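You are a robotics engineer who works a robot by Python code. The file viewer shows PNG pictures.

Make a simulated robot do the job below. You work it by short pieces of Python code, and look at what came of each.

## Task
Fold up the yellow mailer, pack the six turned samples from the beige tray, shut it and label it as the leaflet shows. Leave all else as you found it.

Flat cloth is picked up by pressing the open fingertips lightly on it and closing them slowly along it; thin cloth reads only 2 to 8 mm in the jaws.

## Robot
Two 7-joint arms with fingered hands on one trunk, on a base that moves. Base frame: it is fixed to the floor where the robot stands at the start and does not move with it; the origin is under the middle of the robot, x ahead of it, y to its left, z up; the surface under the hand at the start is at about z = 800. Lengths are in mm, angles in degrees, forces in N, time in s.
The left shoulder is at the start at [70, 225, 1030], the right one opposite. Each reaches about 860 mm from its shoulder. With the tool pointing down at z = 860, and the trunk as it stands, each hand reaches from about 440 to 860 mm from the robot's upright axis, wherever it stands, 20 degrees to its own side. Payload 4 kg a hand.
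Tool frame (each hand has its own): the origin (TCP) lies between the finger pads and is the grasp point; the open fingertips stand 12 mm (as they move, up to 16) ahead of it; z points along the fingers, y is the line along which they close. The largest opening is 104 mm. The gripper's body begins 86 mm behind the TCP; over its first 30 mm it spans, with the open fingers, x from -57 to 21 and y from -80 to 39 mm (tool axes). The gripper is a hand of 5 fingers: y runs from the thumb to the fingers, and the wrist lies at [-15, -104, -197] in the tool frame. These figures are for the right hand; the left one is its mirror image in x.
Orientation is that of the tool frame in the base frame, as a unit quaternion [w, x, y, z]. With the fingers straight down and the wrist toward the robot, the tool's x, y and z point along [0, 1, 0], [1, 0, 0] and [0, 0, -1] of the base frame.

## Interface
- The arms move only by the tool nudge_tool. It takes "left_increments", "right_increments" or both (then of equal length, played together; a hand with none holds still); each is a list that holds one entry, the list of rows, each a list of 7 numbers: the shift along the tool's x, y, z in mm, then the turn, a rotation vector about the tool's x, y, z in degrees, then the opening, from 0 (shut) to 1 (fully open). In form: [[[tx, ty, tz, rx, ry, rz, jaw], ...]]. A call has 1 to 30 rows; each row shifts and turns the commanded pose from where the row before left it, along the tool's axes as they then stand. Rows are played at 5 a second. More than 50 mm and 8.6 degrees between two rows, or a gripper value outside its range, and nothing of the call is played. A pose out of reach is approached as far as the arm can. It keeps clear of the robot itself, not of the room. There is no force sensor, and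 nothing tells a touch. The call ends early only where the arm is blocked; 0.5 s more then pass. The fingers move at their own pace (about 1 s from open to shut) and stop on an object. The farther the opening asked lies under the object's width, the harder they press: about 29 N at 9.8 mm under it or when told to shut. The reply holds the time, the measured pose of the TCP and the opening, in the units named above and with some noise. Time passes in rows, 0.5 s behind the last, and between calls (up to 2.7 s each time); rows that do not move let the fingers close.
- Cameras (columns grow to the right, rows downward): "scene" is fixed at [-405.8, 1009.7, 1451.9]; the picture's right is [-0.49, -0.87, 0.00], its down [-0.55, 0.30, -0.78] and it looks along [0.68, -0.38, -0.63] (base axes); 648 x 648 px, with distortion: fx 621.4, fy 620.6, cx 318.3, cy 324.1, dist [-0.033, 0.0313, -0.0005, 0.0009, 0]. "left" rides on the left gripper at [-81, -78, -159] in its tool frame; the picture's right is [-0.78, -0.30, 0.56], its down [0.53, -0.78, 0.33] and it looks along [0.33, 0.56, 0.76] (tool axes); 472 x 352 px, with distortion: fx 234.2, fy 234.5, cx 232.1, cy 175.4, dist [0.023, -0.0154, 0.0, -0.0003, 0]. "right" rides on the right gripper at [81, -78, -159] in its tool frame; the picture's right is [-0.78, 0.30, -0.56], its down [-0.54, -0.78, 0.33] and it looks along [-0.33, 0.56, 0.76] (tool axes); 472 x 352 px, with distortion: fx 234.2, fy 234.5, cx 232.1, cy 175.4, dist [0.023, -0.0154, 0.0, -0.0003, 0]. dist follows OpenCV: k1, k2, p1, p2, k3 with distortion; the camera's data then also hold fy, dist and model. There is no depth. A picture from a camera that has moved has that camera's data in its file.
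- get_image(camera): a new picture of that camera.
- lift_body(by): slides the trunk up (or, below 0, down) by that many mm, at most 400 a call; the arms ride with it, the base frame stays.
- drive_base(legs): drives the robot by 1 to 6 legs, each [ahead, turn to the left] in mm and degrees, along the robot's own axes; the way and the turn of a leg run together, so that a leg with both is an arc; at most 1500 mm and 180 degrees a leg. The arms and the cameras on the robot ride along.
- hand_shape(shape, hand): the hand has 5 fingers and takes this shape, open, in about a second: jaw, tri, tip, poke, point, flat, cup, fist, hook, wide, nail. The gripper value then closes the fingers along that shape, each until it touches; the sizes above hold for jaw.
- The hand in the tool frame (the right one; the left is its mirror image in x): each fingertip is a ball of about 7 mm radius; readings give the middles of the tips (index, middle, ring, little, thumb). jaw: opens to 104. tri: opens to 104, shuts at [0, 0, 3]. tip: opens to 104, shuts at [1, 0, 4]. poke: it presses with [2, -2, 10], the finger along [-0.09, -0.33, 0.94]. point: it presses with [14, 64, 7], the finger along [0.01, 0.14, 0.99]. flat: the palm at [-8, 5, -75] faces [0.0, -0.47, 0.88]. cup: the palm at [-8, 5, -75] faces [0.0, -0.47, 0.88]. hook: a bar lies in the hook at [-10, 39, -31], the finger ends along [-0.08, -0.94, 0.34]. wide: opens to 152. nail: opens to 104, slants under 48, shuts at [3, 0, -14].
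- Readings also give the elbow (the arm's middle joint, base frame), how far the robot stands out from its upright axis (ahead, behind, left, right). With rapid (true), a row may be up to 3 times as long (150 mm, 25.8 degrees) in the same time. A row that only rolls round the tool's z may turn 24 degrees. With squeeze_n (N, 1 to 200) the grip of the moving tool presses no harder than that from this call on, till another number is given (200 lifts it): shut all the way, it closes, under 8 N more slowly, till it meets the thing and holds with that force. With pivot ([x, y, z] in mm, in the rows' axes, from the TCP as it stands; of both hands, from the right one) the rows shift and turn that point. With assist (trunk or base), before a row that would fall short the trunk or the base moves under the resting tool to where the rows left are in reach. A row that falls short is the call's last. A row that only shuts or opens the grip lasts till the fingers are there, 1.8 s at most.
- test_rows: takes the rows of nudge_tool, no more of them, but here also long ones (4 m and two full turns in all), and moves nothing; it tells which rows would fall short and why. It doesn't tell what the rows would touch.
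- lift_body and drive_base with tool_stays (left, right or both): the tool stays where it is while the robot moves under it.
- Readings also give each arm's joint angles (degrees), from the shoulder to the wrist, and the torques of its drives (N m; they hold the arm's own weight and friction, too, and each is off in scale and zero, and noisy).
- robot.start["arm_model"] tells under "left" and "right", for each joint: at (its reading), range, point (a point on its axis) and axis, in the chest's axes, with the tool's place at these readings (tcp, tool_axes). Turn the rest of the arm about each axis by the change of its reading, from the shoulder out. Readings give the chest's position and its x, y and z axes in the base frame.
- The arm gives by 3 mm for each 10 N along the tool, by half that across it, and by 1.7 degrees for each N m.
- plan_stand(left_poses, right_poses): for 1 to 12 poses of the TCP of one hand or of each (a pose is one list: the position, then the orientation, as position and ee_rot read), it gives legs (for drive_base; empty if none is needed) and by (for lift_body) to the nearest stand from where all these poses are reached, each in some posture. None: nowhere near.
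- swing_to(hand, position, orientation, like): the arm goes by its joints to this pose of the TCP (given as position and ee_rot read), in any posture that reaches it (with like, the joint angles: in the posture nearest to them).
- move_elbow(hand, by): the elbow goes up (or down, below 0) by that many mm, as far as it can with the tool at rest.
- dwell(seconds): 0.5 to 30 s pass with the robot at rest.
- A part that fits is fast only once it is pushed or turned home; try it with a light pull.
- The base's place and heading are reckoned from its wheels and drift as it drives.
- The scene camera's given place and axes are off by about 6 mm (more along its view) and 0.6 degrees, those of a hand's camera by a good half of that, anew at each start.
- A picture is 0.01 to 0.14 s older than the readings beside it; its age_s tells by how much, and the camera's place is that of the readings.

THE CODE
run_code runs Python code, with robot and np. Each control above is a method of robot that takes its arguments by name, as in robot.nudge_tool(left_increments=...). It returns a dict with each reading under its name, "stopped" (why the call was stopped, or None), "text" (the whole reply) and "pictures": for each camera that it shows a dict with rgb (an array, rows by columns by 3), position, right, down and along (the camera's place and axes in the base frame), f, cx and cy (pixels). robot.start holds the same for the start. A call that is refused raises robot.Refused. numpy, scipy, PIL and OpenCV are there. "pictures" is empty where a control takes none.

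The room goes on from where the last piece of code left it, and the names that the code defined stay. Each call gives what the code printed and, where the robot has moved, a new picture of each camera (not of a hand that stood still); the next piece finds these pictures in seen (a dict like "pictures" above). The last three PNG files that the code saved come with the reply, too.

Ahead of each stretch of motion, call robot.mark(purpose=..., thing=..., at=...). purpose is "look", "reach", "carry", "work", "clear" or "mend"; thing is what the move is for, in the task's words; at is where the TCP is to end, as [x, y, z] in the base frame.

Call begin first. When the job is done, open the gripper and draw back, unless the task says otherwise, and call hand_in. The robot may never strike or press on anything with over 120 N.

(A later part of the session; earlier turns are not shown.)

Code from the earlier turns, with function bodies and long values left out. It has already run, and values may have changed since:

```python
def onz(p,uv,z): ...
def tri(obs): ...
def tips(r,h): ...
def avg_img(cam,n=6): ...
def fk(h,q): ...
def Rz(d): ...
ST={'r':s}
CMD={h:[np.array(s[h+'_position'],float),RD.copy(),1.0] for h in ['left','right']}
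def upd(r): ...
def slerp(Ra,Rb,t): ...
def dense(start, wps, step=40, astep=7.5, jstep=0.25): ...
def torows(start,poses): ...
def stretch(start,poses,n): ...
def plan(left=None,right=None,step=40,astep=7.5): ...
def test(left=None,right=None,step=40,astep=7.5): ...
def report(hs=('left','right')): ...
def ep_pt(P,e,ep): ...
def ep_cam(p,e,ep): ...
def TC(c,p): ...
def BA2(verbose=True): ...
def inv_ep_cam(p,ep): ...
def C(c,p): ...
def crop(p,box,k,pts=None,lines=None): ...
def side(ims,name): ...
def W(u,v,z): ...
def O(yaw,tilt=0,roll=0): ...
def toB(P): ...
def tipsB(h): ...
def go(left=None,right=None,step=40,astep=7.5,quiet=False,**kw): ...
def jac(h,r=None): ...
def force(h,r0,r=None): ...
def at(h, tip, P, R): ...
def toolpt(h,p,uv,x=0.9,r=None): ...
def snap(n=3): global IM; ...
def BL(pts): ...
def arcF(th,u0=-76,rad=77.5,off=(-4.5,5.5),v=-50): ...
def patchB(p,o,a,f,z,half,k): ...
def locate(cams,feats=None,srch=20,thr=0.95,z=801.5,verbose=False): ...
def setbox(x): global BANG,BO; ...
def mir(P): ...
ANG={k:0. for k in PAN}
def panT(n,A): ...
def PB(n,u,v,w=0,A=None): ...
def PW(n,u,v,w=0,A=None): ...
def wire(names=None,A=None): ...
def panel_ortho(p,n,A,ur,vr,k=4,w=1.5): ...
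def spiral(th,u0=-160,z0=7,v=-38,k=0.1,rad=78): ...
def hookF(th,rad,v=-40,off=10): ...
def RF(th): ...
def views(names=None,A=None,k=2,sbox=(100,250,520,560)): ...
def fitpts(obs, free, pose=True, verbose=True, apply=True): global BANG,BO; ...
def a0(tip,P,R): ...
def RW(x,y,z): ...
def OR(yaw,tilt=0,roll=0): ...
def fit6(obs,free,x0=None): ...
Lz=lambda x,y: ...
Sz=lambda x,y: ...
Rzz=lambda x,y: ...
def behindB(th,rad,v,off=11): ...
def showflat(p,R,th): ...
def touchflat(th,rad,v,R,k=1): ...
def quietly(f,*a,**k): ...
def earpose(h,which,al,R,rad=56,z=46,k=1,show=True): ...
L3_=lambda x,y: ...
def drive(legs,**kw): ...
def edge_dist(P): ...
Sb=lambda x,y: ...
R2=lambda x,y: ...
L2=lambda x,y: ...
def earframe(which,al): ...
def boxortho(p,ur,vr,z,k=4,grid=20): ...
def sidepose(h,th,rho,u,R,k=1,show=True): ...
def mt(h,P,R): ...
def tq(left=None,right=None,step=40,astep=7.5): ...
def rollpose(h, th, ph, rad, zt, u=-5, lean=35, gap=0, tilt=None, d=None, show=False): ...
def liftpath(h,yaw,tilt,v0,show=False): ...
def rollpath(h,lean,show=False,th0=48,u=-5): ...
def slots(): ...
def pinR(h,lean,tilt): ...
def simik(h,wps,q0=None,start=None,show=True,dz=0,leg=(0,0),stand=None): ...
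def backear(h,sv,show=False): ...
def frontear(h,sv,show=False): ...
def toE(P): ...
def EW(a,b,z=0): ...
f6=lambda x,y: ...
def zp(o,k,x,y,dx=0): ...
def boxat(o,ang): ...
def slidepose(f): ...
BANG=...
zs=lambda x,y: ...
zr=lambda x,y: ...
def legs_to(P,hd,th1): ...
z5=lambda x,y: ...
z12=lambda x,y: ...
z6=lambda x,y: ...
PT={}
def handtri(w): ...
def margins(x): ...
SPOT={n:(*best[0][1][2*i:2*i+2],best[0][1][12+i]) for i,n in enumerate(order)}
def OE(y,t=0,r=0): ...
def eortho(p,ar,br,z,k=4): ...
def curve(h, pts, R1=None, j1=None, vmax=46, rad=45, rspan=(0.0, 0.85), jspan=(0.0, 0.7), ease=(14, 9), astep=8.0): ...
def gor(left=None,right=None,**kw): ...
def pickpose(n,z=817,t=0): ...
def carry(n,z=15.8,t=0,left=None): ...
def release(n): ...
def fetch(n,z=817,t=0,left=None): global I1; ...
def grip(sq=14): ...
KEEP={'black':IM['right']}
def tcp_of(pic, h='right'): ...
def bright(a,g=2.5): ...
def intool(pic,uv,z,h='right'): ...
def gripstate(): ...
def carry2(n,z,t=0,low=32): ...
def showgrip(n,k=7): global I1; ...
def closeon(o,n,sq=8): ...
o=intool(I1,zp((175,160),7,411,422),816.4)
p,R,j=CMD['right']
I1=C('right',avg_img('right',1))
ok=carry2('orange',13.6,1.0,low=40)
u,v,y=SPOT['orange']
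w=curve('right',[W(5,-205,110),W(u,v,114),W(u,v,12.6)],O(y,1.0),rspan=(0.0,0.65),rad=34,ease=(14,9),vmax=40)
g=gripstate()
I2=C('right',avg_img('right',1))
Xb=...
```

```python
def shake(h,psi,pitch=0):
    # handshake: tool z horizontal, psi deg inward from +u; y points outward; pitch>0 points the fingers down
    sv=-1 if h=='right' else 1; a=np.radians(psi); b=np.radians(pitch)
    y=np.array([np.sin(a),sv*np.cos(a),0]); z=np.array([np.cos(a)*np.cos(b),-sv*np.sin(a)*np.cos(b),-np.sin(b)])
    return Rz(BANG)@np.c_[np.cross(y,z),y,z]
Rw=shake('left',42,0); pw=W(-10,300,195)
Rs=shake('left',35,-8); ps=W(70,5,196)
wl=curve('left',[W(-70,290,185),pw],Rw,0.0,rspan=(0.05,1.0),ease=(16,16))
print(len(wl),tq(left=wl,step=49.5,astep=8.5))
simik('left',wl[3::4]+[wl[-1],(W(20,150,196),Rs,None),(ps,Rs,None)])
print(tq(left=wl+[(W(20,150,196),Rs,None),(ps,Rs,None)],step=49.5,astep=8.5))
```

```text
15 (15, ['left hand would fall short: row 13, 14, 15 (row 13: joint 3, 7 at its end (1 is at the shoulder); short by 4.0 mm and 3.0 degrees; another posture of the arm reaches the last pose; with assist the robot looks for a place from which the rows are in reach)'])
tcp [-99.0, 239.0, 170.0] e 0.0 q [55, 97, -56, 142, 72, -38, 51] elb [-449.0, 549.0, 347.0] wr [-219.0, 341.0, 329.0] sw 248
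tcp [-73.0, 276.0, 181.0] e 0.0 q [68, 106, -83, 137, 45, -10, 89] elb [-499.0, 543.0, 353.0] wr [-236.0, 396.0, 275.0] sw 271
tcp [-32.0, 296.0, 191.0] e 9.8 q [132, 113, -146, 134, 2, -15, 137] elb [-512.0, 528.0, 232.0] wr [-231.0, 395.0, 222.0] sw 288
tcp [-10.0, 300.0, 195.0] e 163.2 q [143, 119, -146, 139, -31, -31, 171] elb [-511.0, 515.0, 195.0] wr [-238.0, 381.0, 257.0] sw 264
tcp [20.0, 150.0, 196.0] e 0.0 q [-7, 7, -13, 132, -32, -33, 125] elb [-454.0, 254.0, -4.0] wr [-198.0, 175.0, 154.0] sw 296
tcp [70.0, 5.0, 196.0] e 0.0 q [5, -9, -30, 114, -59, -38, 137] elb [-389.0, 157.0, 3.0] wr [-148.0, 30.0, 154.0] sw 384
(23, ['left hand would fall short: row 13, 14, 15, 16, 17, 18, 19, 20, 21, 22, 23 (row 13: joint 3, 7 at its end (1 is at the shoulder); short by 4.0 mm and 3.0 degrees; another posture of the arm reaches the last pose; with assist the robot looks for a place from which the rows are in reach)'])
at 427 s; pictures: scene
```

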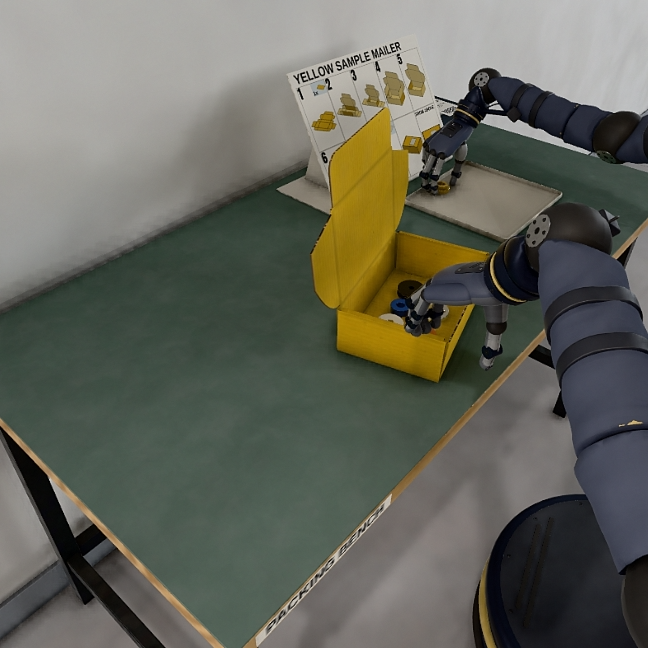

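```python
def lidframe(beta):
    # hinge point, x along the lid, nb = outward (back) normal; beta = opening angle from shut
    H=PB('lid',160,0,0); b=np.radians(beta); return H,np.array([-np.cos(b),0,np.sin(b)]),np.array([np.sin(b),0,np.cos(b)])
def flappose(h,beta,gam,psi,L=None,r=48,d=119,x=105,pitch=30,gap=0,show=False):
    sv=-1 if h=='right' else 1; H,ex,nb=lidframe(beta); ev=np.array([0,sv,0.]); g=np.radians(gam); a=np.radians(psi); b=np.radians(pitch)
    Cc=H+x*ex+117*ev; fd=np.cos(g)*ev-np.sin(g)*nb; fn=np.sin(g)*ev+np.cos(g)*nb
    t=np.cos(a)*nb-np.sin(a)*ev; y=np.sin(a)*nb+np.cos(a)*ev
    T=Cc+69*fd+(9+gap)*y+L*t if L is not None else Cc+r*fd+(7.5+gap)*fn
    z=t*np.cos(b)-ex*np.sin(b); R=Rz(BANG)@np.c_[np.cross(y,z),y,z]
    p=at(h,[0,-d/2-0.5,2.5],W(*T),R)
    if show:
        I=toB(p+R@[-6*sv,d/2-0.5,3]); print(f'b{beta} g{gam} psi{psi} T',T.round().tolist(),'I',I.round().tolist(),'I behind lid',round((I-H)@nb),'r',round((T-Cc)@fd),'off',round((T-Cc)@fn))
    return (p,R,(d-15)/104)
B0=180-(ANG['back']+ANG['lid']); print('lid opening',B0,PB('lid',160,0,0))
def flappath(h,show=False,pitch=30):
    k=dict(show=show,pitch=pitch); b=B0
    A=[flappose(h,b,0,42,16,gap=10,**k),flappose(h,b-1,15,33,19,**k),flappose(h,b-3,30,25,21,**k),flappose(h,b-4,50,20,22,**k),flappose(h,b-4,70,22,22,**k),flappose(h,b-3,85,38,**k),flappose(h,b-2,95,65,d=115,**k),flappose(h,b-2,100,90,d=100,**k),flappose(h,b-2,102,113,d=63,r=47,**k)]
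    Bc=[flappose(h,bb,102,113,d=61,r=47,x=xx,**k) for bb,xx in [(80,106),(65,108),(50,110),(40,110),(32,112)]]
    return A,Bc
A_,B_=flappath('left',True)
simik('left',A_+B_,q0=[10,30,-20,110,20,-50,60],start=list(A_[0]))
```

```text
lid opening 96.64673296370806 [86.18174181  0.         79.82987728]
b96.64673296370806 g0 psi42 T [123.0, 189.0, 181.0] I [205.0, 276.0, 177.0] I behind lid 107 r 72 off 25
b95.64673296370806 g15 psi33 T [99.0, 181.0, 184.0] I [167.0, 279.0, 182.0] I behind lid 71 r 61 off 19
b93.64673296370806 g30 psi25 T [81.0, 176.0, 185.0] I [135.0, 282.0, 187.0] I behind lid 42 r 57 off 19
b92.64673296370806 g50 psi20 T [62.0, 162.0, 186.0] I [106.0, 273.0, 189.0] I behind lid 15 r 51 off 16
b92.64673296370806 g70 psi22 T [50.0, 141.0, 187.0] I [98.0, 250.0, 189.0] I behind lid 7 r 47 off 8
b93.64673296370806 g85 psi38 T [46.0, 129.0, 188.0] I [122.0, 220.0, 188.0] I behind lid 29 r 48 off 7
b94.64673296370806 g95 psi65 T [46.0, 120.0, 188.0] I [152.0, 166.0, 185.0] I behind lid 57 r 48 off 7
b94.64673296370806 g100 psi90 T [46.0, 116.0, 188.0] I [146.0, 113.0, 185.0] I behind lid 51 r 48 off 7
b94.64673296370806 g102 psi113 T [47.0, 115.0, 188.0] I [104.0, 87.0, 189.0] I behind lid 9 r 47 off 7
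b80 g102 psi113 T [21.0, 115.0, 176.0] I [74.0, 88.0, 190.0] I behind lid 7 r 47 off 7
b65 g102 psi113 T [-3.0, 115.0, 158.0] I [45.0, 88.0, 185.0] I behind lid 7 r 47 off 7
b50 g102 psi113 T [-21.0, 115.0, 134.0] I [18.0, 88.0, 173.0] I behind lid 7 r 47 off 7
b40 g102 psi113 T [-29.0, 115.0, 114.0] I [3.0, 88.0, 159.0] I behind lid 7 r 47 off 7
b32 g102 psi113 T [-34.0, 115.0, 99.0] I [-9.0, 88.0, 148.0] I behind lid 7 r 47 off 7
tcp [161.0, 235.0, 178.0] e 0.0 q [33, 23, -8, 107, 18, -77, 84] elb [-251.0, 344.0, 79.0] wr [-30.0, 277.0, 287.0] sw 412
tcp [130.0, 232.0, 182.0] e 0.0 q [30, 21, -10, 116, 5, -84, 93] elb [-264.0, 332.0, 65.0] wr [-67.0, 242.0, 288.0] sw 372
tcp [105.0, 231.0, 185.0] e 0.0 q [27, 16, -12, 123, -8, -89, 96] elb [-275.0, 306.0, 48.0] wr [-95.0, 212.0, 284.0] sw 343
tcp [80.0, 219.0, 186.0] e 0.0 q [24, 9, -13, 127, -20, -93, 95] elb [-286.0, 266.0, 33.0] wr [-119.0, 182.0, 281.0] sw 322
tcp [71.0, 197.0, 187.0] e 0.0 q [23, 5, -14, 129, -22, -93, 92] elb [-291.0, 242.0, 27.0] wr [-130.0, 167.0, 282.0] sw 313
tcp [81.0, 177.0, 187.0] e 0.0 q [24, 11, -10, 127, 0, -88, 87] elb [-286.0, 281.0, 36.0] wr [-118.0, 205.0, 285.0] sw 321
tcp [98.0, 147.0, 185.0] e 0.0 q [30, 27, -11, 115, 39, -72, 77] elb [-272.0, 367.0, 78.0] wr [-65.0, 264.0, 285.0] sw 376
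tcp [97.0, 118.0, 186.0] e 0.0 q [39, 34, -20, 99, 73, -64, 52] elb [-247.0, 400.0, 121.0] wr [-0.0, 297.0, 279.0] sw 444
tcp [78.0, 104.0, 187.0] e 0.0 q [48, 32, -25, 83, 96, -74, 26] elb [-214.0, 389.0, 147.0] wr [58.0, 309.0, 275.0] sw 505
tcp [50.0, 104.0, 182.0] e 0.0 q [39, 36, -21, 96, 95, -65, 18] elb [-252.0, 408.0, 125.0] wr [9.0, 309.0, 262.0] sw 458
tcp [24.0, 104.0, 171.0] e 0.0 q [28, 37, -16, 106, 93, -57, 6] elb [-293.0, 414.0, 98.0] wr [-37.0, 309.0, 238.0] sw 418
tcp [1.0, 104.0, 153.0] e 0.0 q [17, 34, -9, 112, 94, -52, -12] elb [-338.0, 403.0, 67.0] wr [-75.0, 309.0, 202.0] sw 392
tcp [-11.0, 104.0, 137.0] e 0.0 q [10, 30, -5, 113, 97, -51, -28] elb [-367.0, 385.0, 46.0] wr [-93.0, 309.0, 172.0] sw 385
tcp [-19.0, 104.0, 124.0] e 0.0 q [5, 26, -2, 114, 100, -52, -41] elb [-389.0, 364.0, 30.0] wr [-106.0, 309.0, 147.0] sw 385
at 427 s; pictures: none, as the robot has not moved
```

```python
placed=[(23.6,-7.7),(-27,-28),(21,-62),(22.5,43),(-36,41)]
def mb(u,v,y):
    x=np.r_[np.array(placed+[(u,v)]).ravel(),[42,70,40,42,58,y]]
    m=margins(x); nb=16*3+3+5*4; return m[-nb:].min()
for y in (10,20,30,40):
    c=max((mb(u,v,y),u,v) for u in range(-30,30,2) for v in range(60,90,2)); 
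    w=[(W(10,-200,110),O(y),None),(W(c[1],c[2],114),O(y),None),(W(c[1],c[2],14),O(y),None)]
    print(y,np.round(c,1),tq(right=w,step=49,astep=8.5))
```

```text
10 [ 4.6 -8.  82. ] (16, ['every row is in reach'])
20 [  0.1 -14.   82. ] (15, ['every row is in reach'])
30 [ -4.9 -24.   78. ] (15, ['every row is in reach'])
40 [-8.1  6.  76. ] (15, ['every row is in reach'])
at 427 s; pictures: scene
```

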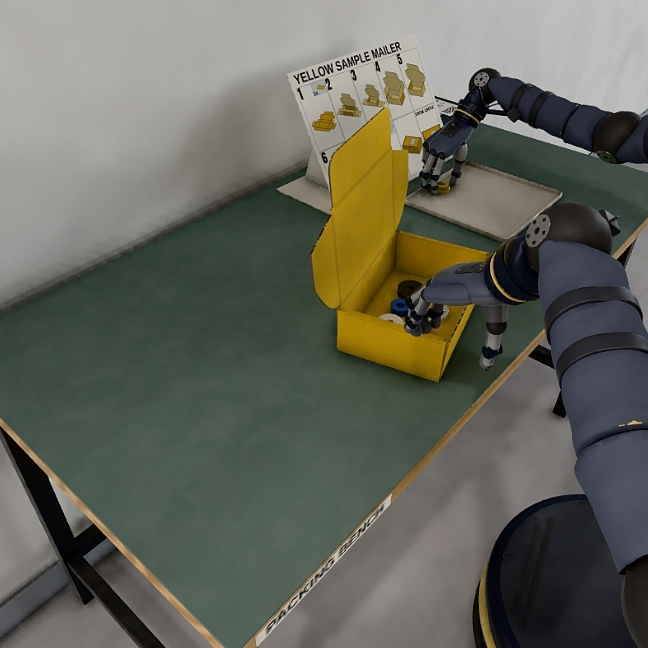

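```python
SPOT['brass']=(-10,83,13)
go(right=[(None,None,0.0)],squeeze_n=10); print(ST['r']['right_fingertips'])
I1=C('right',avg_img('right',1))
def carry3(n,z,t=0,low=32):
    u,v,y=SPOT[n]; p=CMD['right'][0]; g0=gripstate(); R1=O(y,t)
    robot.mark(purpose='carry',thing=n+' turned sample',at=W(u,v,z).round().tolist())
    w=curve('right',[np.r_[p[:2],800+low+6],W(10,-225,low+8)],slerp(CMD['right'][1],R1,0.75),rspan=(0.15,1.0),rad=25,ease=(9,16),vmax=40)
    gor(right=w,quiet=True); g1=gripstate(); print('grip',g0,'->',g1)
    if abs(g1[0]-g0[0])>2.6: return False
    w=curve('right',[W(5,-205,110),W(u,v,114),W(u,v,z)],R1,rspan=(0.0,0.65),rad=34,ease=(16,9),vmax=40)
    gor(right=w); g2=gripstate(); print('grip',g2); return abs(g2[0]-g0[0])<3.5
ok=carry3('brass',13.6,1.0,low=30); print(ok)
snap(1)
side([bright(crop(I1,(175,160,285,290),5,),1.3),bright(crop(IM['right'],(175,160,285,290),5,),1.3),crop(IM['left'],(250,0,472,220),2.9)],'a.png')
```

```text
right box [  98.9 -464.9   16.9] err [ 1.4 -1.6  2.9] [-0.2 -0.2 -0.3] w 30.2 q [54, 44, -22, 43, 80, -89, -80] tq [13.07, 6.42, 4.91, 4.39, 0.88, 0.07, -0.19]
[[9.6, 18.4, 3.9], [-9.3, 19.7, 4.3], [-24.8, -6.9, -60.2], [-35.1, -7.9, -65.9], [-0.4, -27.9, 3.2]]
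grip (30.2, np.float64(1.3)) -> (0.0, np.float64(0.2))
False
at 431 s; pictures: scene, right, a.png
```

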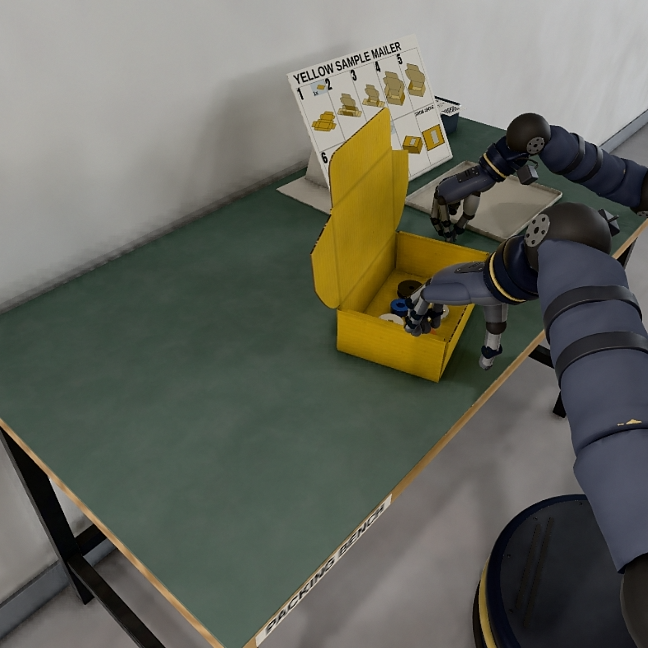

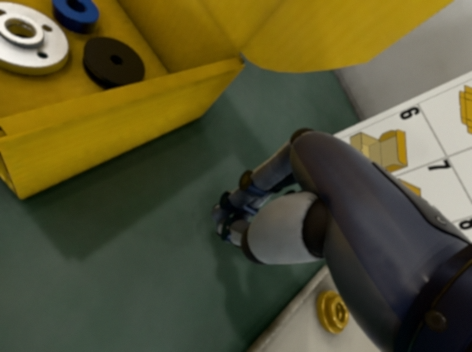

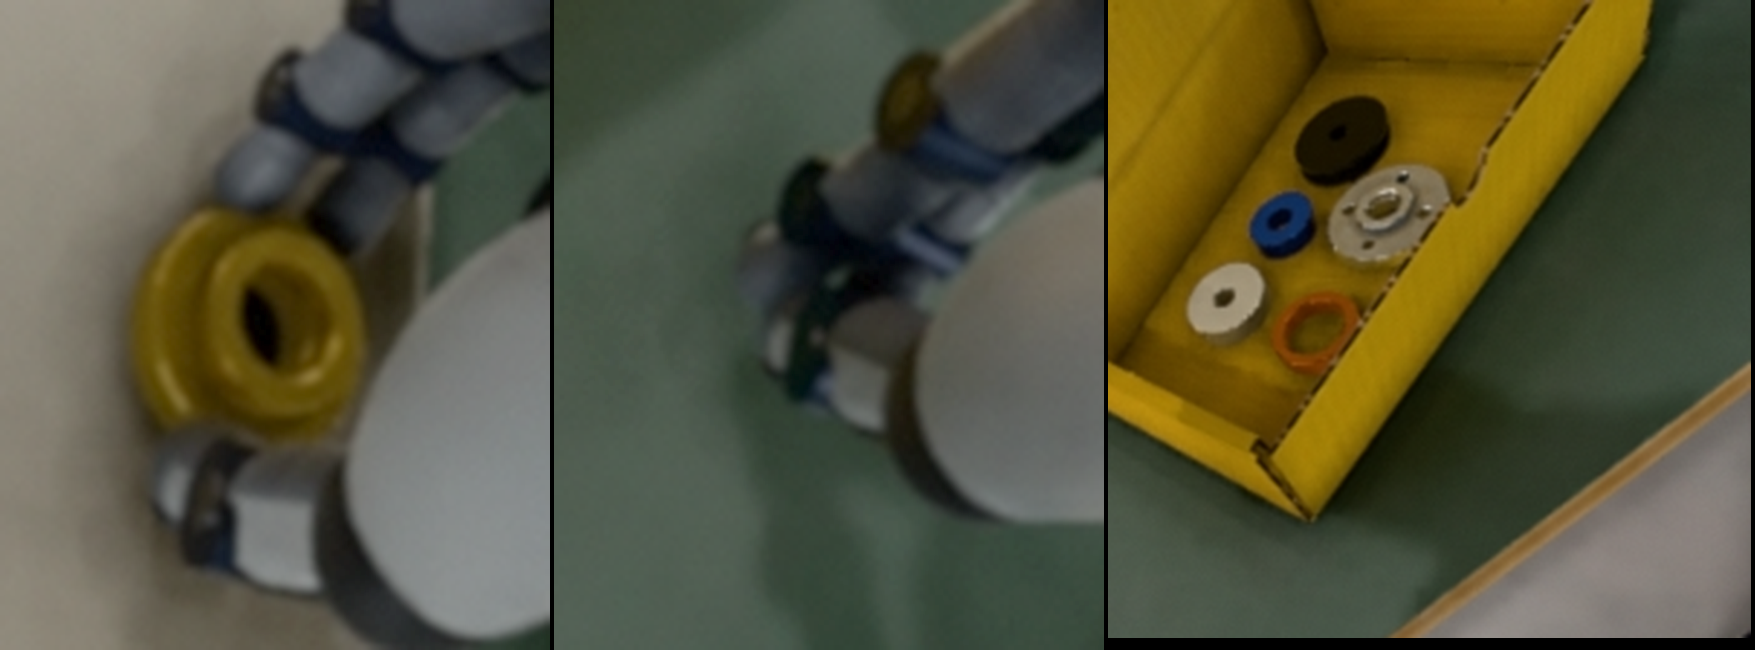

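```python
snap(4)
side([bright(crop(IM['right'],(290,270,380,352),8),1.3),crop(IM['scene'],(400,150,520,250),7)],'a.png')
Xb=onz(IM['right'],[(339,311)],820.9)[0]; print(toB(Xb),toE(Xb))
```

```text
[  66.13951388 -380.65487762   20.9       ] [339.96249687 101.94804467  20.9       ]
at 431 s; pictures: a.png
```

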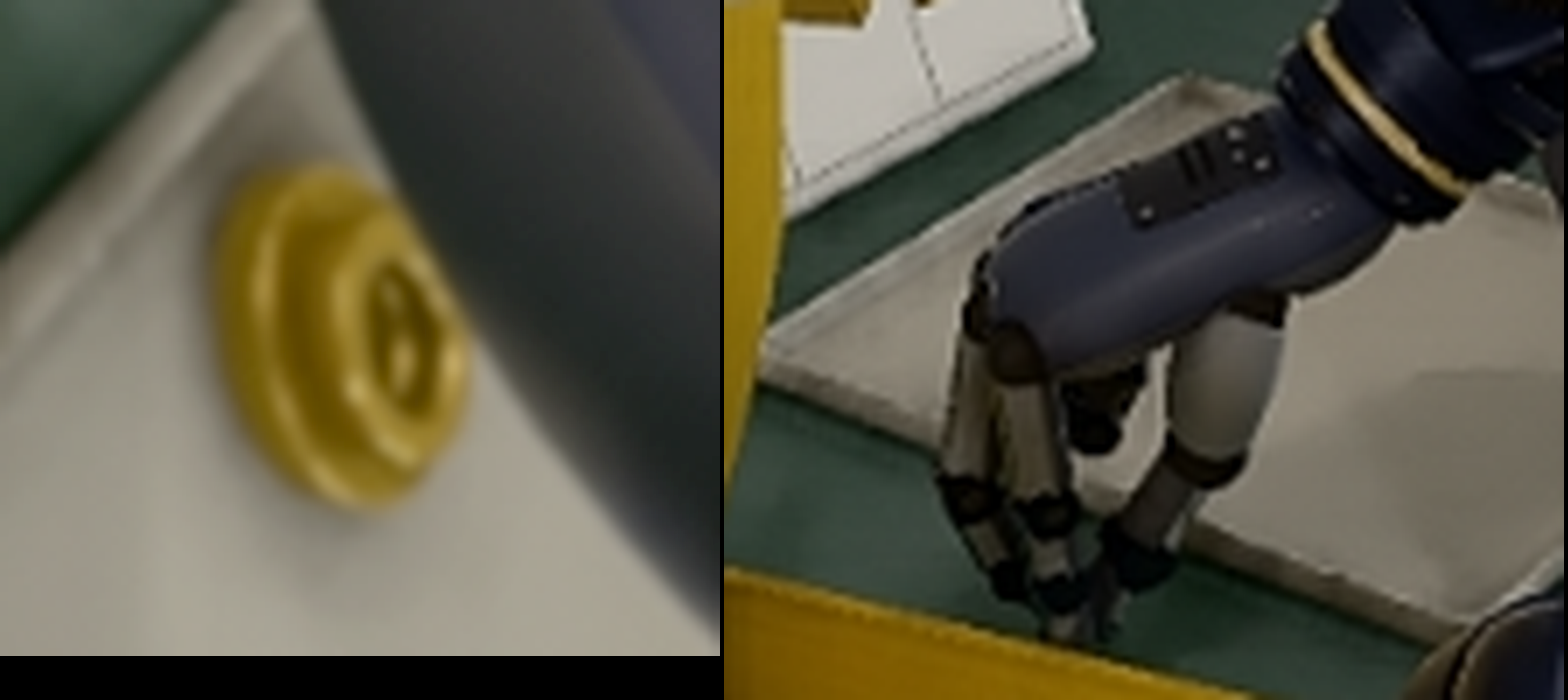

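```python
Xb=onz(IM['right'],[zp((290,270),8,402,335)],820.9)[0]; print(toB(Xb))
robot.mark(purpose='mend',thing='brass turned sample',at=[*Xb[:2].round().tolist(),800])
r=upd(robot.hand_shape(shape='nail',hand='right')); CMD['right'][2]=1.0
Rn=OE(2); p=np.r_[Xb[:2],828]+Rn@[-1.5,0,0]+Rz(BANG)@[0,1.5,0]
w=curve('right',[p+[0,0,22]+Rz(BANG)@[-6,20,0],p],Rn,0.45,jspan=(0.05,0.6),ease=(16,9))
gor(right=w+[(None,None,None)],squeeze_n=200)
print(ST['r']['right_fingertips'],tipsB('right').round(1))
snap(3)
side([bright(crop(IM['right'],(150,120,310,330),4.5,pts=[Xb,*tips(ST['r'],'right')[[0,4]]]),1.3),crop(IM['scene'],(400,130,520,250),8)],'a.png')
```

```text
[  66.73888677 -381.88539908   20.9       ]
right box [  65.7 -384.4   29.6] err [-0.7 -2.5  1.6] [-0.  -0.3  0. ] w 46.4 q [25, 45, -14, 102, 32, -81, 31] tq [10.69, 9.36, 7.42, 4.82, -0.24, 0.51, -0.19]
[[0.9, 30.1, -14.1], [-9.1, -3.6, -46.7], [-24.8, -7.5, -55.8], [-35.8, -8.5, -61.5], [1.3, -31.1, -14.2]] [[  95.2 -390.3   43.8]
 [  60.  -392.4   76.3]
 [  52.6 -406.8   85.4]
 [  49.1 -417.3   91. ]
 [  35.7 -376.1   43.7]]
at 434 s; pictures: scene, right, a.png
```

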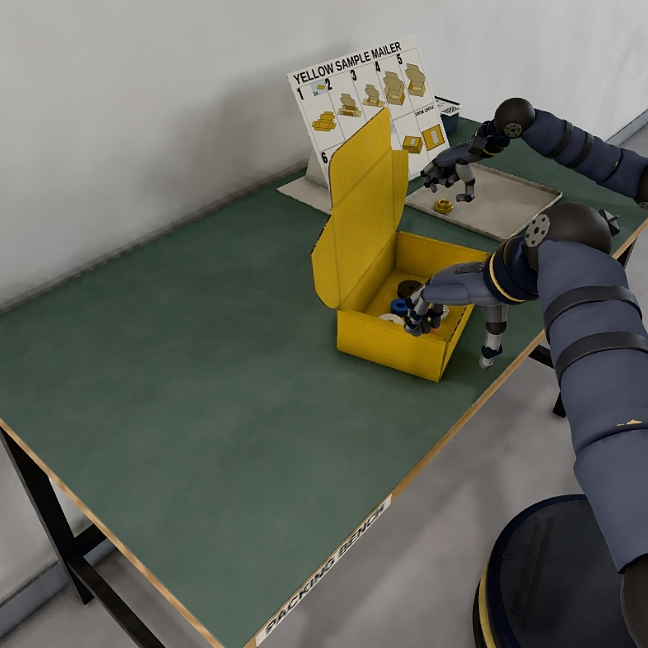

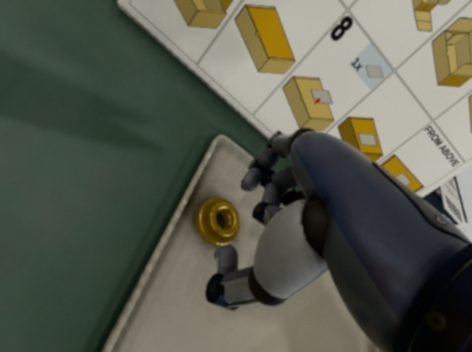

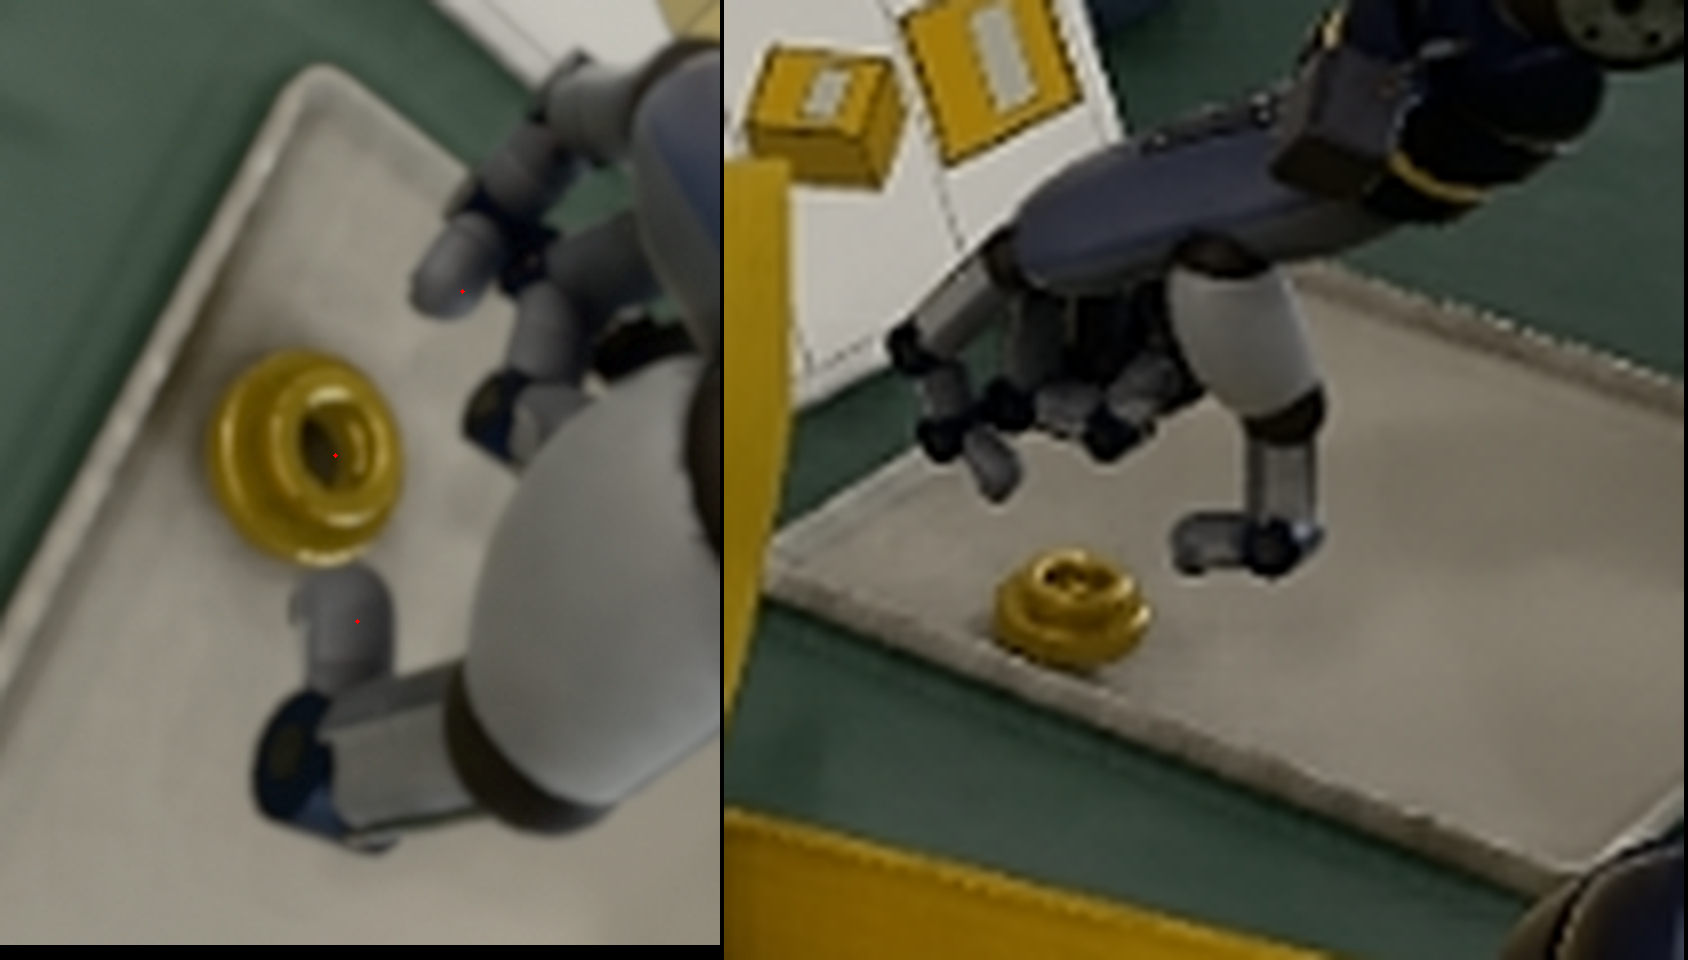

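```python
X,res=tri([(IM['right'],zp((150,120),4.5,338,445)),(IM['scene'],zp((400,130),8,1077-724,577))]); print(toB(X),res)
Xb=onz(IM['right'],[zp((150,120),4.5,338,445)],820.9)[0]
def circ(c,r,z): return [np.r_[c[:2],z]+[r*np.cos(t),r*np.sin(t),0] for t in np.linspace(0,2*np.pi,33)]
def ov(pic,c,box,k,zb): return bright(crop(pic,box,k,lines=[circ(c,20.5,805.5),circ(c,20.5,zb),circ(c,13,820.9)]),1.2)
Xs=onz(IM['scene'],[zp((400,130),8,1077-724,577)],820.9)[0]
side([bright(crop(IM['right'],(190,190,248,252),10),1.2),ov(IM['right'],Xb,(190,190,248,252),10,813.5),ov(IM['scene'],Xs,(430,194,458,218),24,813.5)],'a.png')
print(intool(IM['right'],zp((150,120),4.5,338,445),820.9))
```

```text
[  67.37980234 -382.52883145   20.0551292 ] [array([-0.5,  2. ]), array([-0.7, -0.4])]
[2.74363043 2.46473887 8.71260504]
at 434 s; pictures: a.png
```

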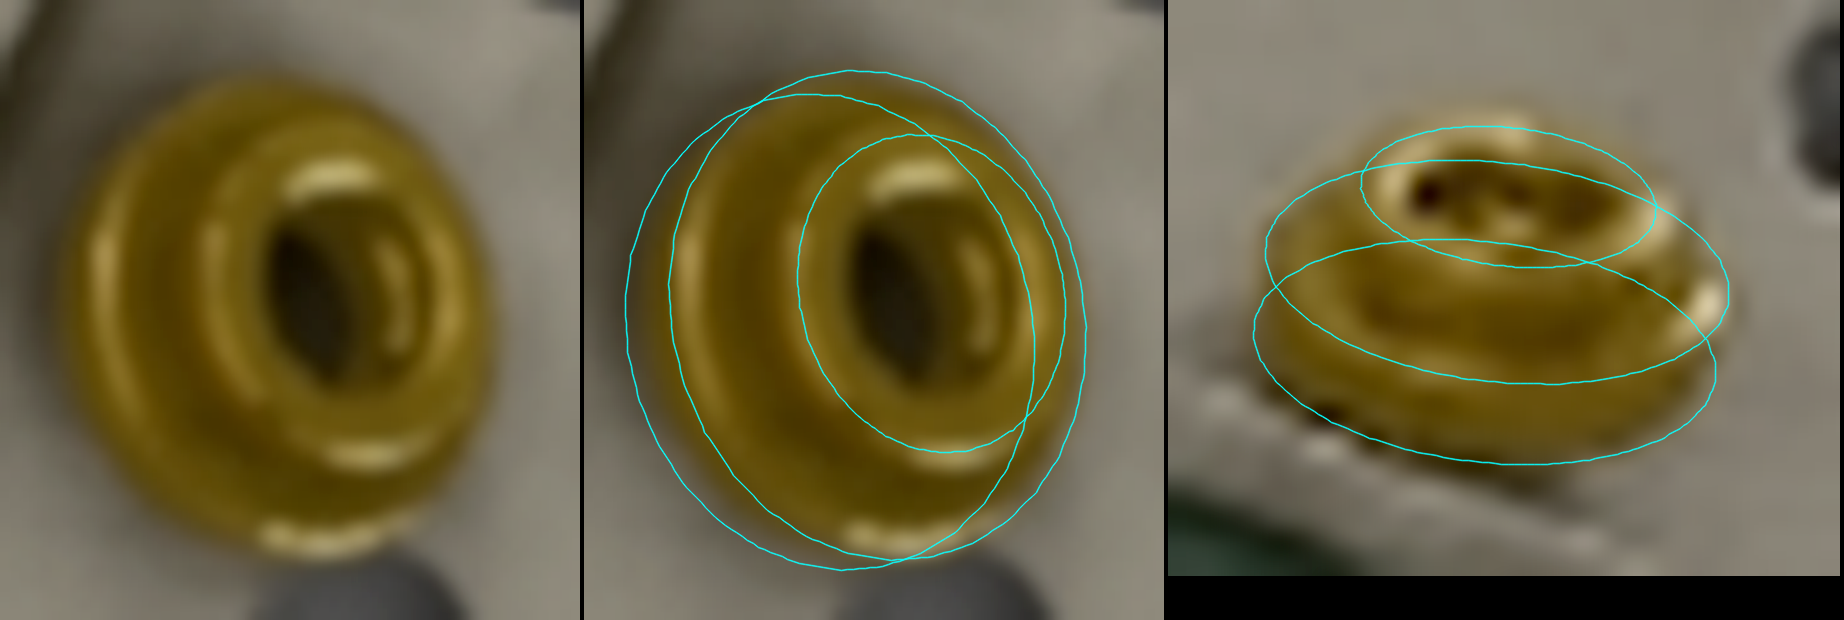

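```python
p,R,j=CMD['right']; p1=p+R@[1.5,2.6,0]
go(right=[(np.r_[p1[:2],815],None,0.46),(np.r_[p1[:2],805],None,None),(np.r_[p1[:2],798],None,None)])
print(ST['r']['right_fingertips'],tipsB('right')[[0,4]].round(1))
snap(3)
side([bright(crop(IM['right'],(170,140,310,330),5),1.3),crop(IM['scene'],(410,170,480,230),14)],'a.png')
```

```text
right box [  70.  -383.    -0.5] err [ 0.7 -2.   1.5] [-0.1 -0.3  0. ] w 48.7 q [23, 44, -15, 100, 30, -77, 30] tq [10.59, 9.42, 7.53, 5.08, -0.17, 0.52, -0.16]
[[1.5, 30.9, -14.0], [-9.1, -3.6, -46.7], [-24.8, -7.5, -55.8], [-35.8, -8.5, -61.5], [1.3, -31.1, -14.2]] [[ 100.4 -388.4   13.7]
 [  39.9 -374.7   13.5]]
at 436 s; pictures: scene, right, a.png
```

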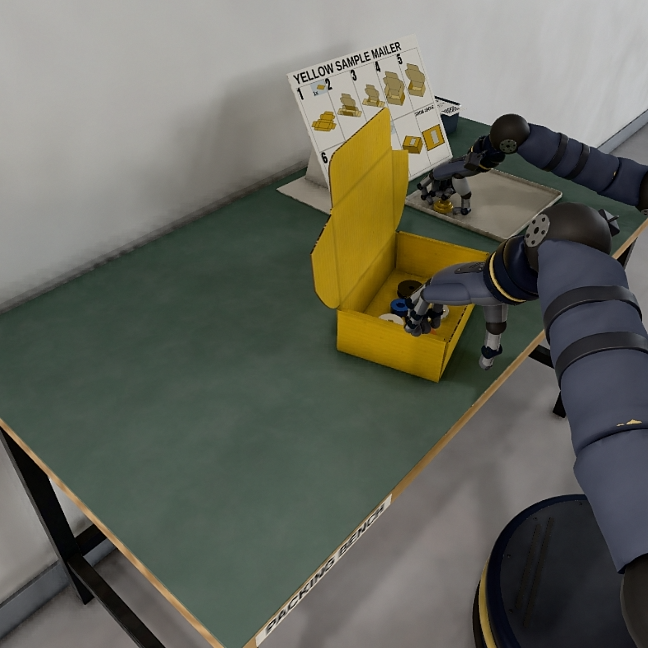

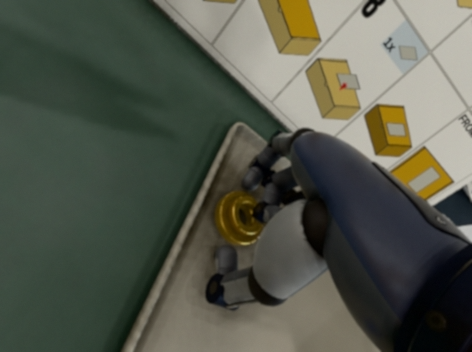

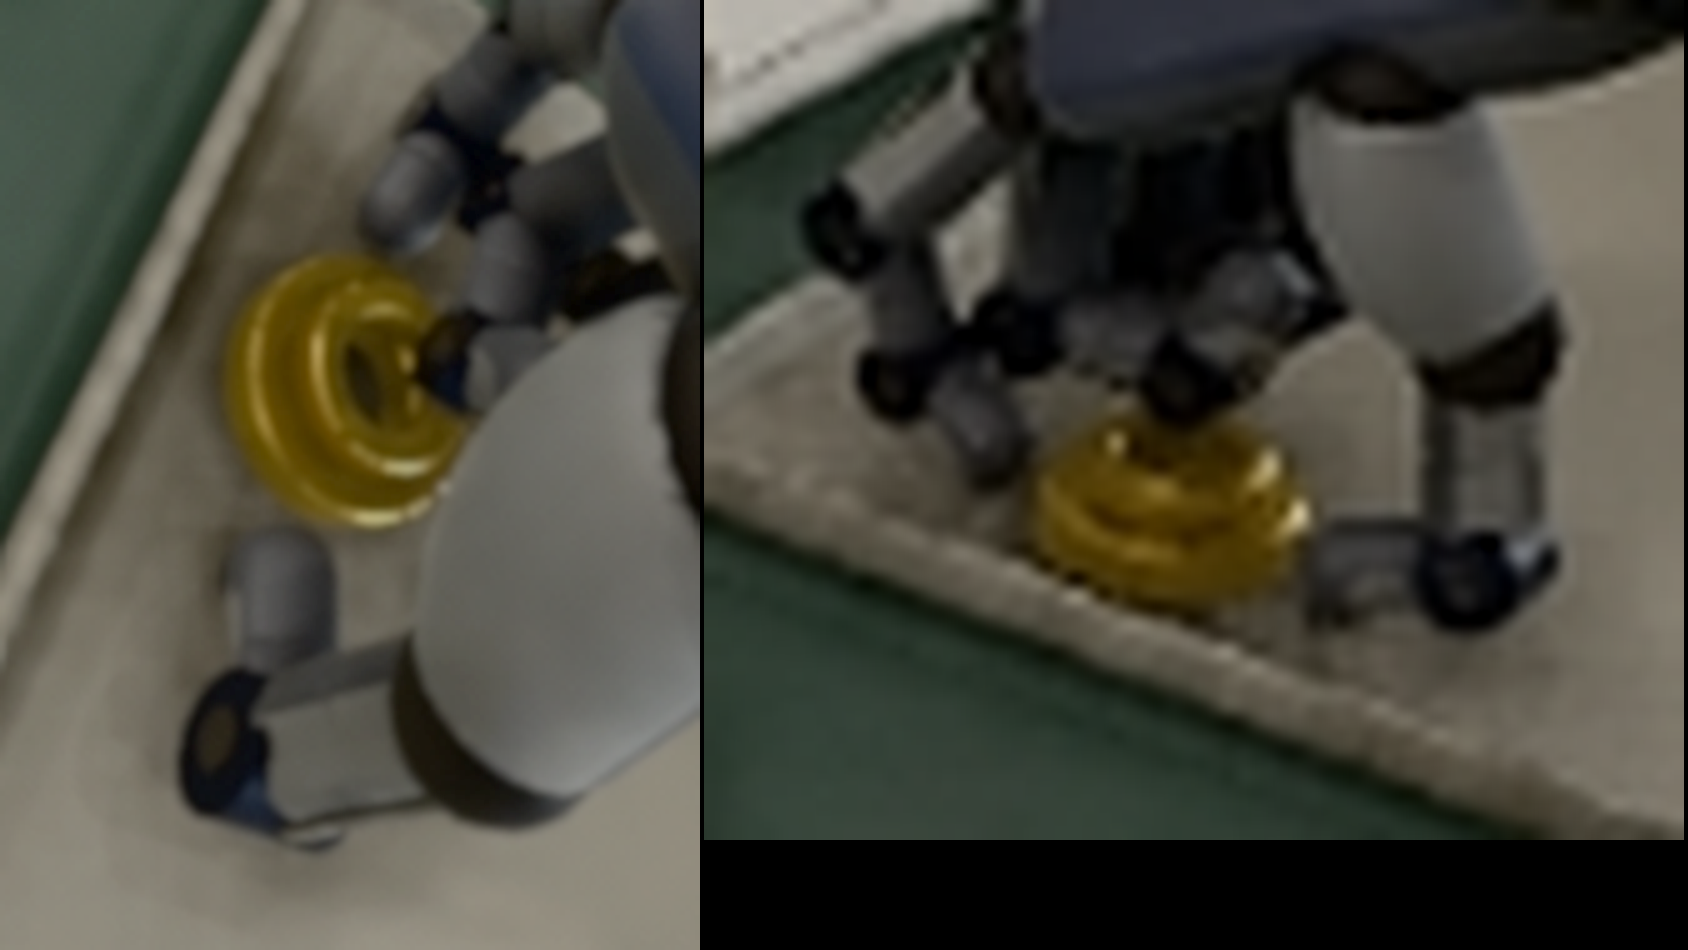

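```python
r0=ST['r']; p=CMD['right'][0]
go(right=[(p-[0,0,3.5],None,None)]); print(force('right',r0))
go(right=[(None,None,0.0)],squeeze_n=6); print(ST['r']['right_fingertips'])
I1=C('right',avg_img('right',2)); S1=C('scene',avg_img('scene',2))
side([bright(crop(I1,(170,140,310,330),5),1.3),crop(S1,(410,170,480,230),14)],'a.png')
```

```text
right box [  68.9 -382.4   -1.6] err [-0.4 -1.5  3.9] [-0.1 -0.3  0. ] w 47.2 q [23, 44, -15, 100, 30, -76, 30] tq [9.67, 7.89, 6.25, 3.39, -0.07, 0.3, -0.28]
[ 2.4  0.  -5.2]
right box [  69.1 -382.6   -2. ] err [-0.2 -1.6  3.5] [-0.2 -0.3  0.2] w 36.9 q [23, 44, -15, 100, 30, -76, 30] tq [9.07, 8.72, 6.63, 4.4, 0.04, 0.29, -0.18]
[[1.7, 24.9, -13.7], [-9.1, -3.6, -46.7], [-24.8, -7.5, -55.8], [-35.8, -8.5, -61.5], [0.4, -26.0, -15.0]]
at 437 s; pictures: scene, right, a.png
```

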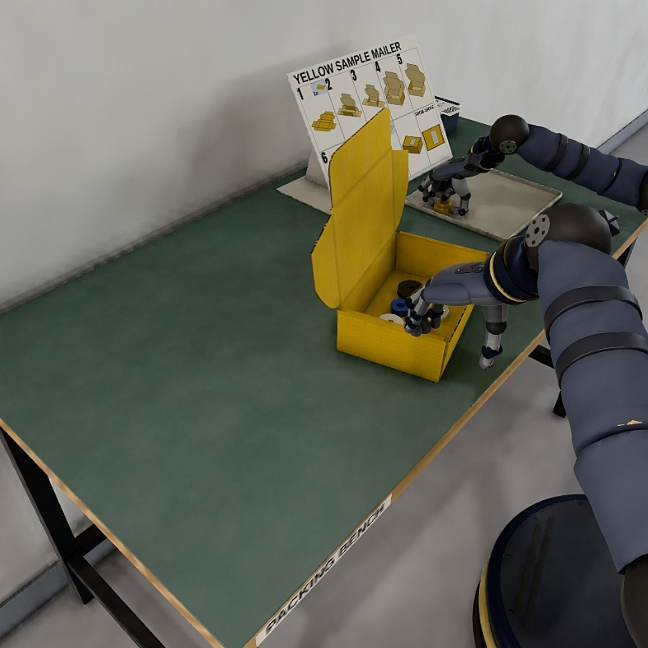

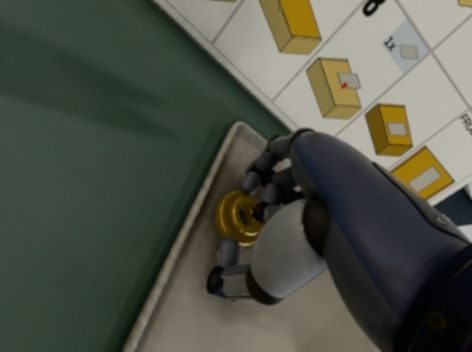

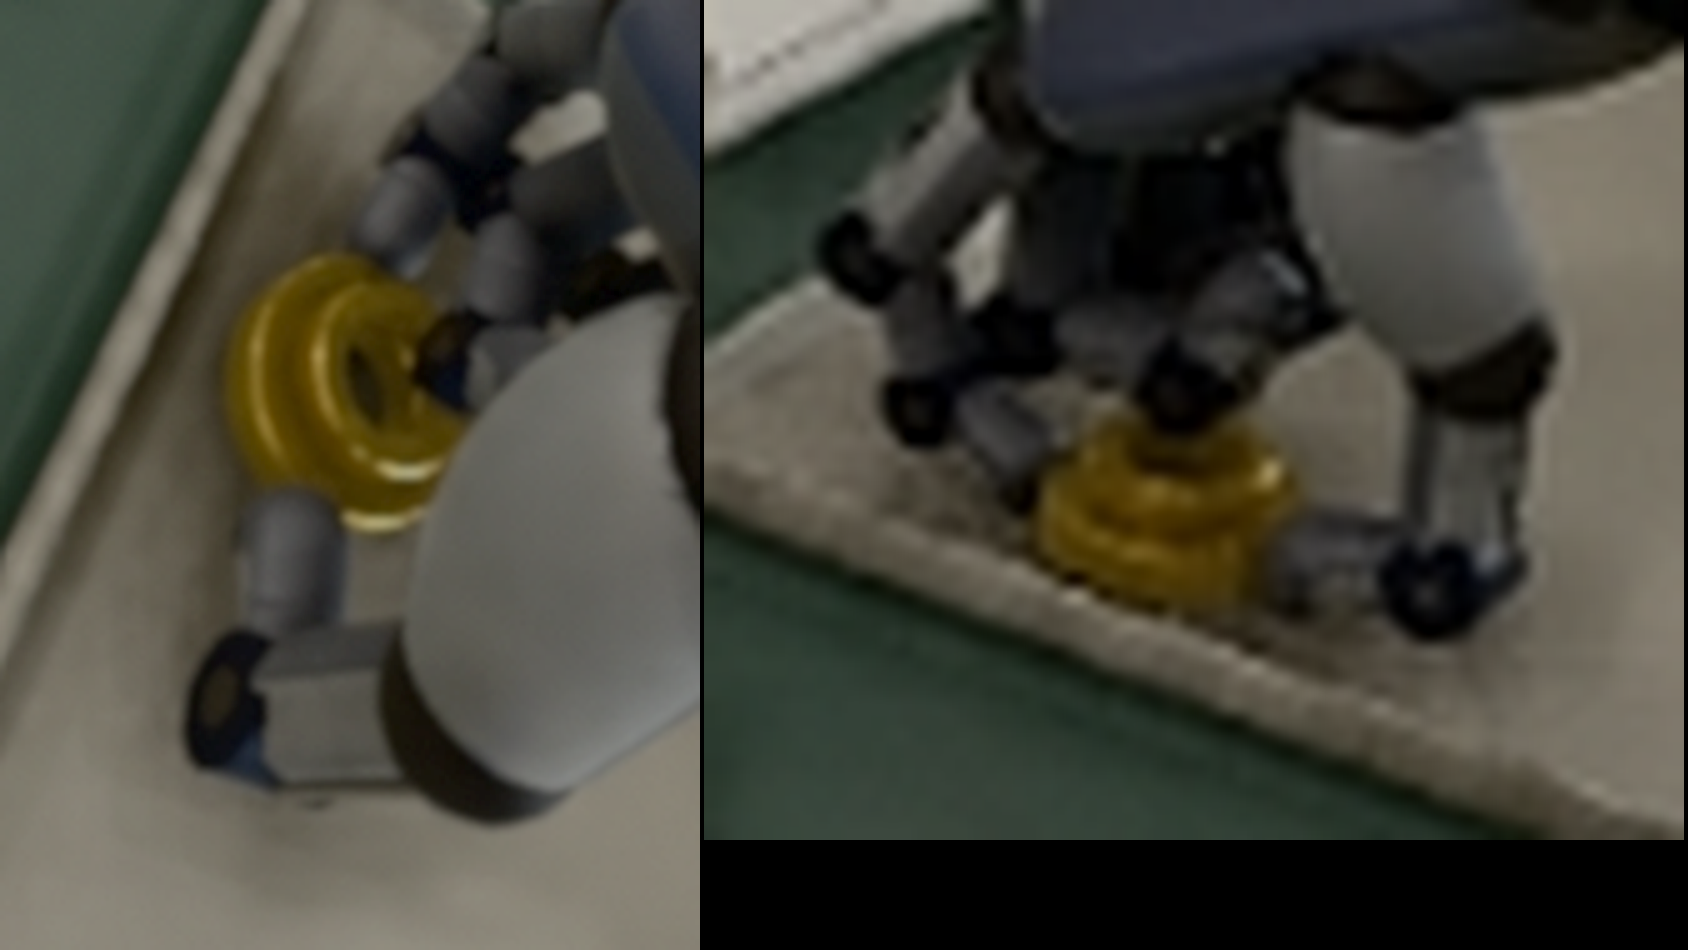

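```python
p=CMD['right'][0]
robot.mark(purpose='carry',thing='brass turned sample',at=W(-10,83,-3).round().tolist())
go(right=[(p+[0,0,24],None,None,3)]); print(ST['r']['right_fingertips'])
I2=C('right',avg_img('right',3)); S1=C('scene',avg_img('scene',2))
side([bright(crop(I1,(190,160,290,300),5),1.3),bright(crop(I2,(190,160,290,300),5),1.3),crop(S1,(410,165,480,225),12)],'a.png')
```

```text
right box [  68.6 -381.    20.4] err [-0.7 -0.   1.9] [-0.2 -0.2  0. ] w 33.8 q [25, 44, -14, 101, 31, -80, 30] tq [11.99, 9.16, 7.68, 4.68, -0.2, 0.67, -0.19]
[[2.0, 23.9, -14.1], [-8.0, -4.1, -55.3], [-25.5, -6.1, -64.3], [-36.6, -6.7, -69.1], [1.5, -24.8, -15.8]]
at 438 s; pictures: scene, right, a.png
```

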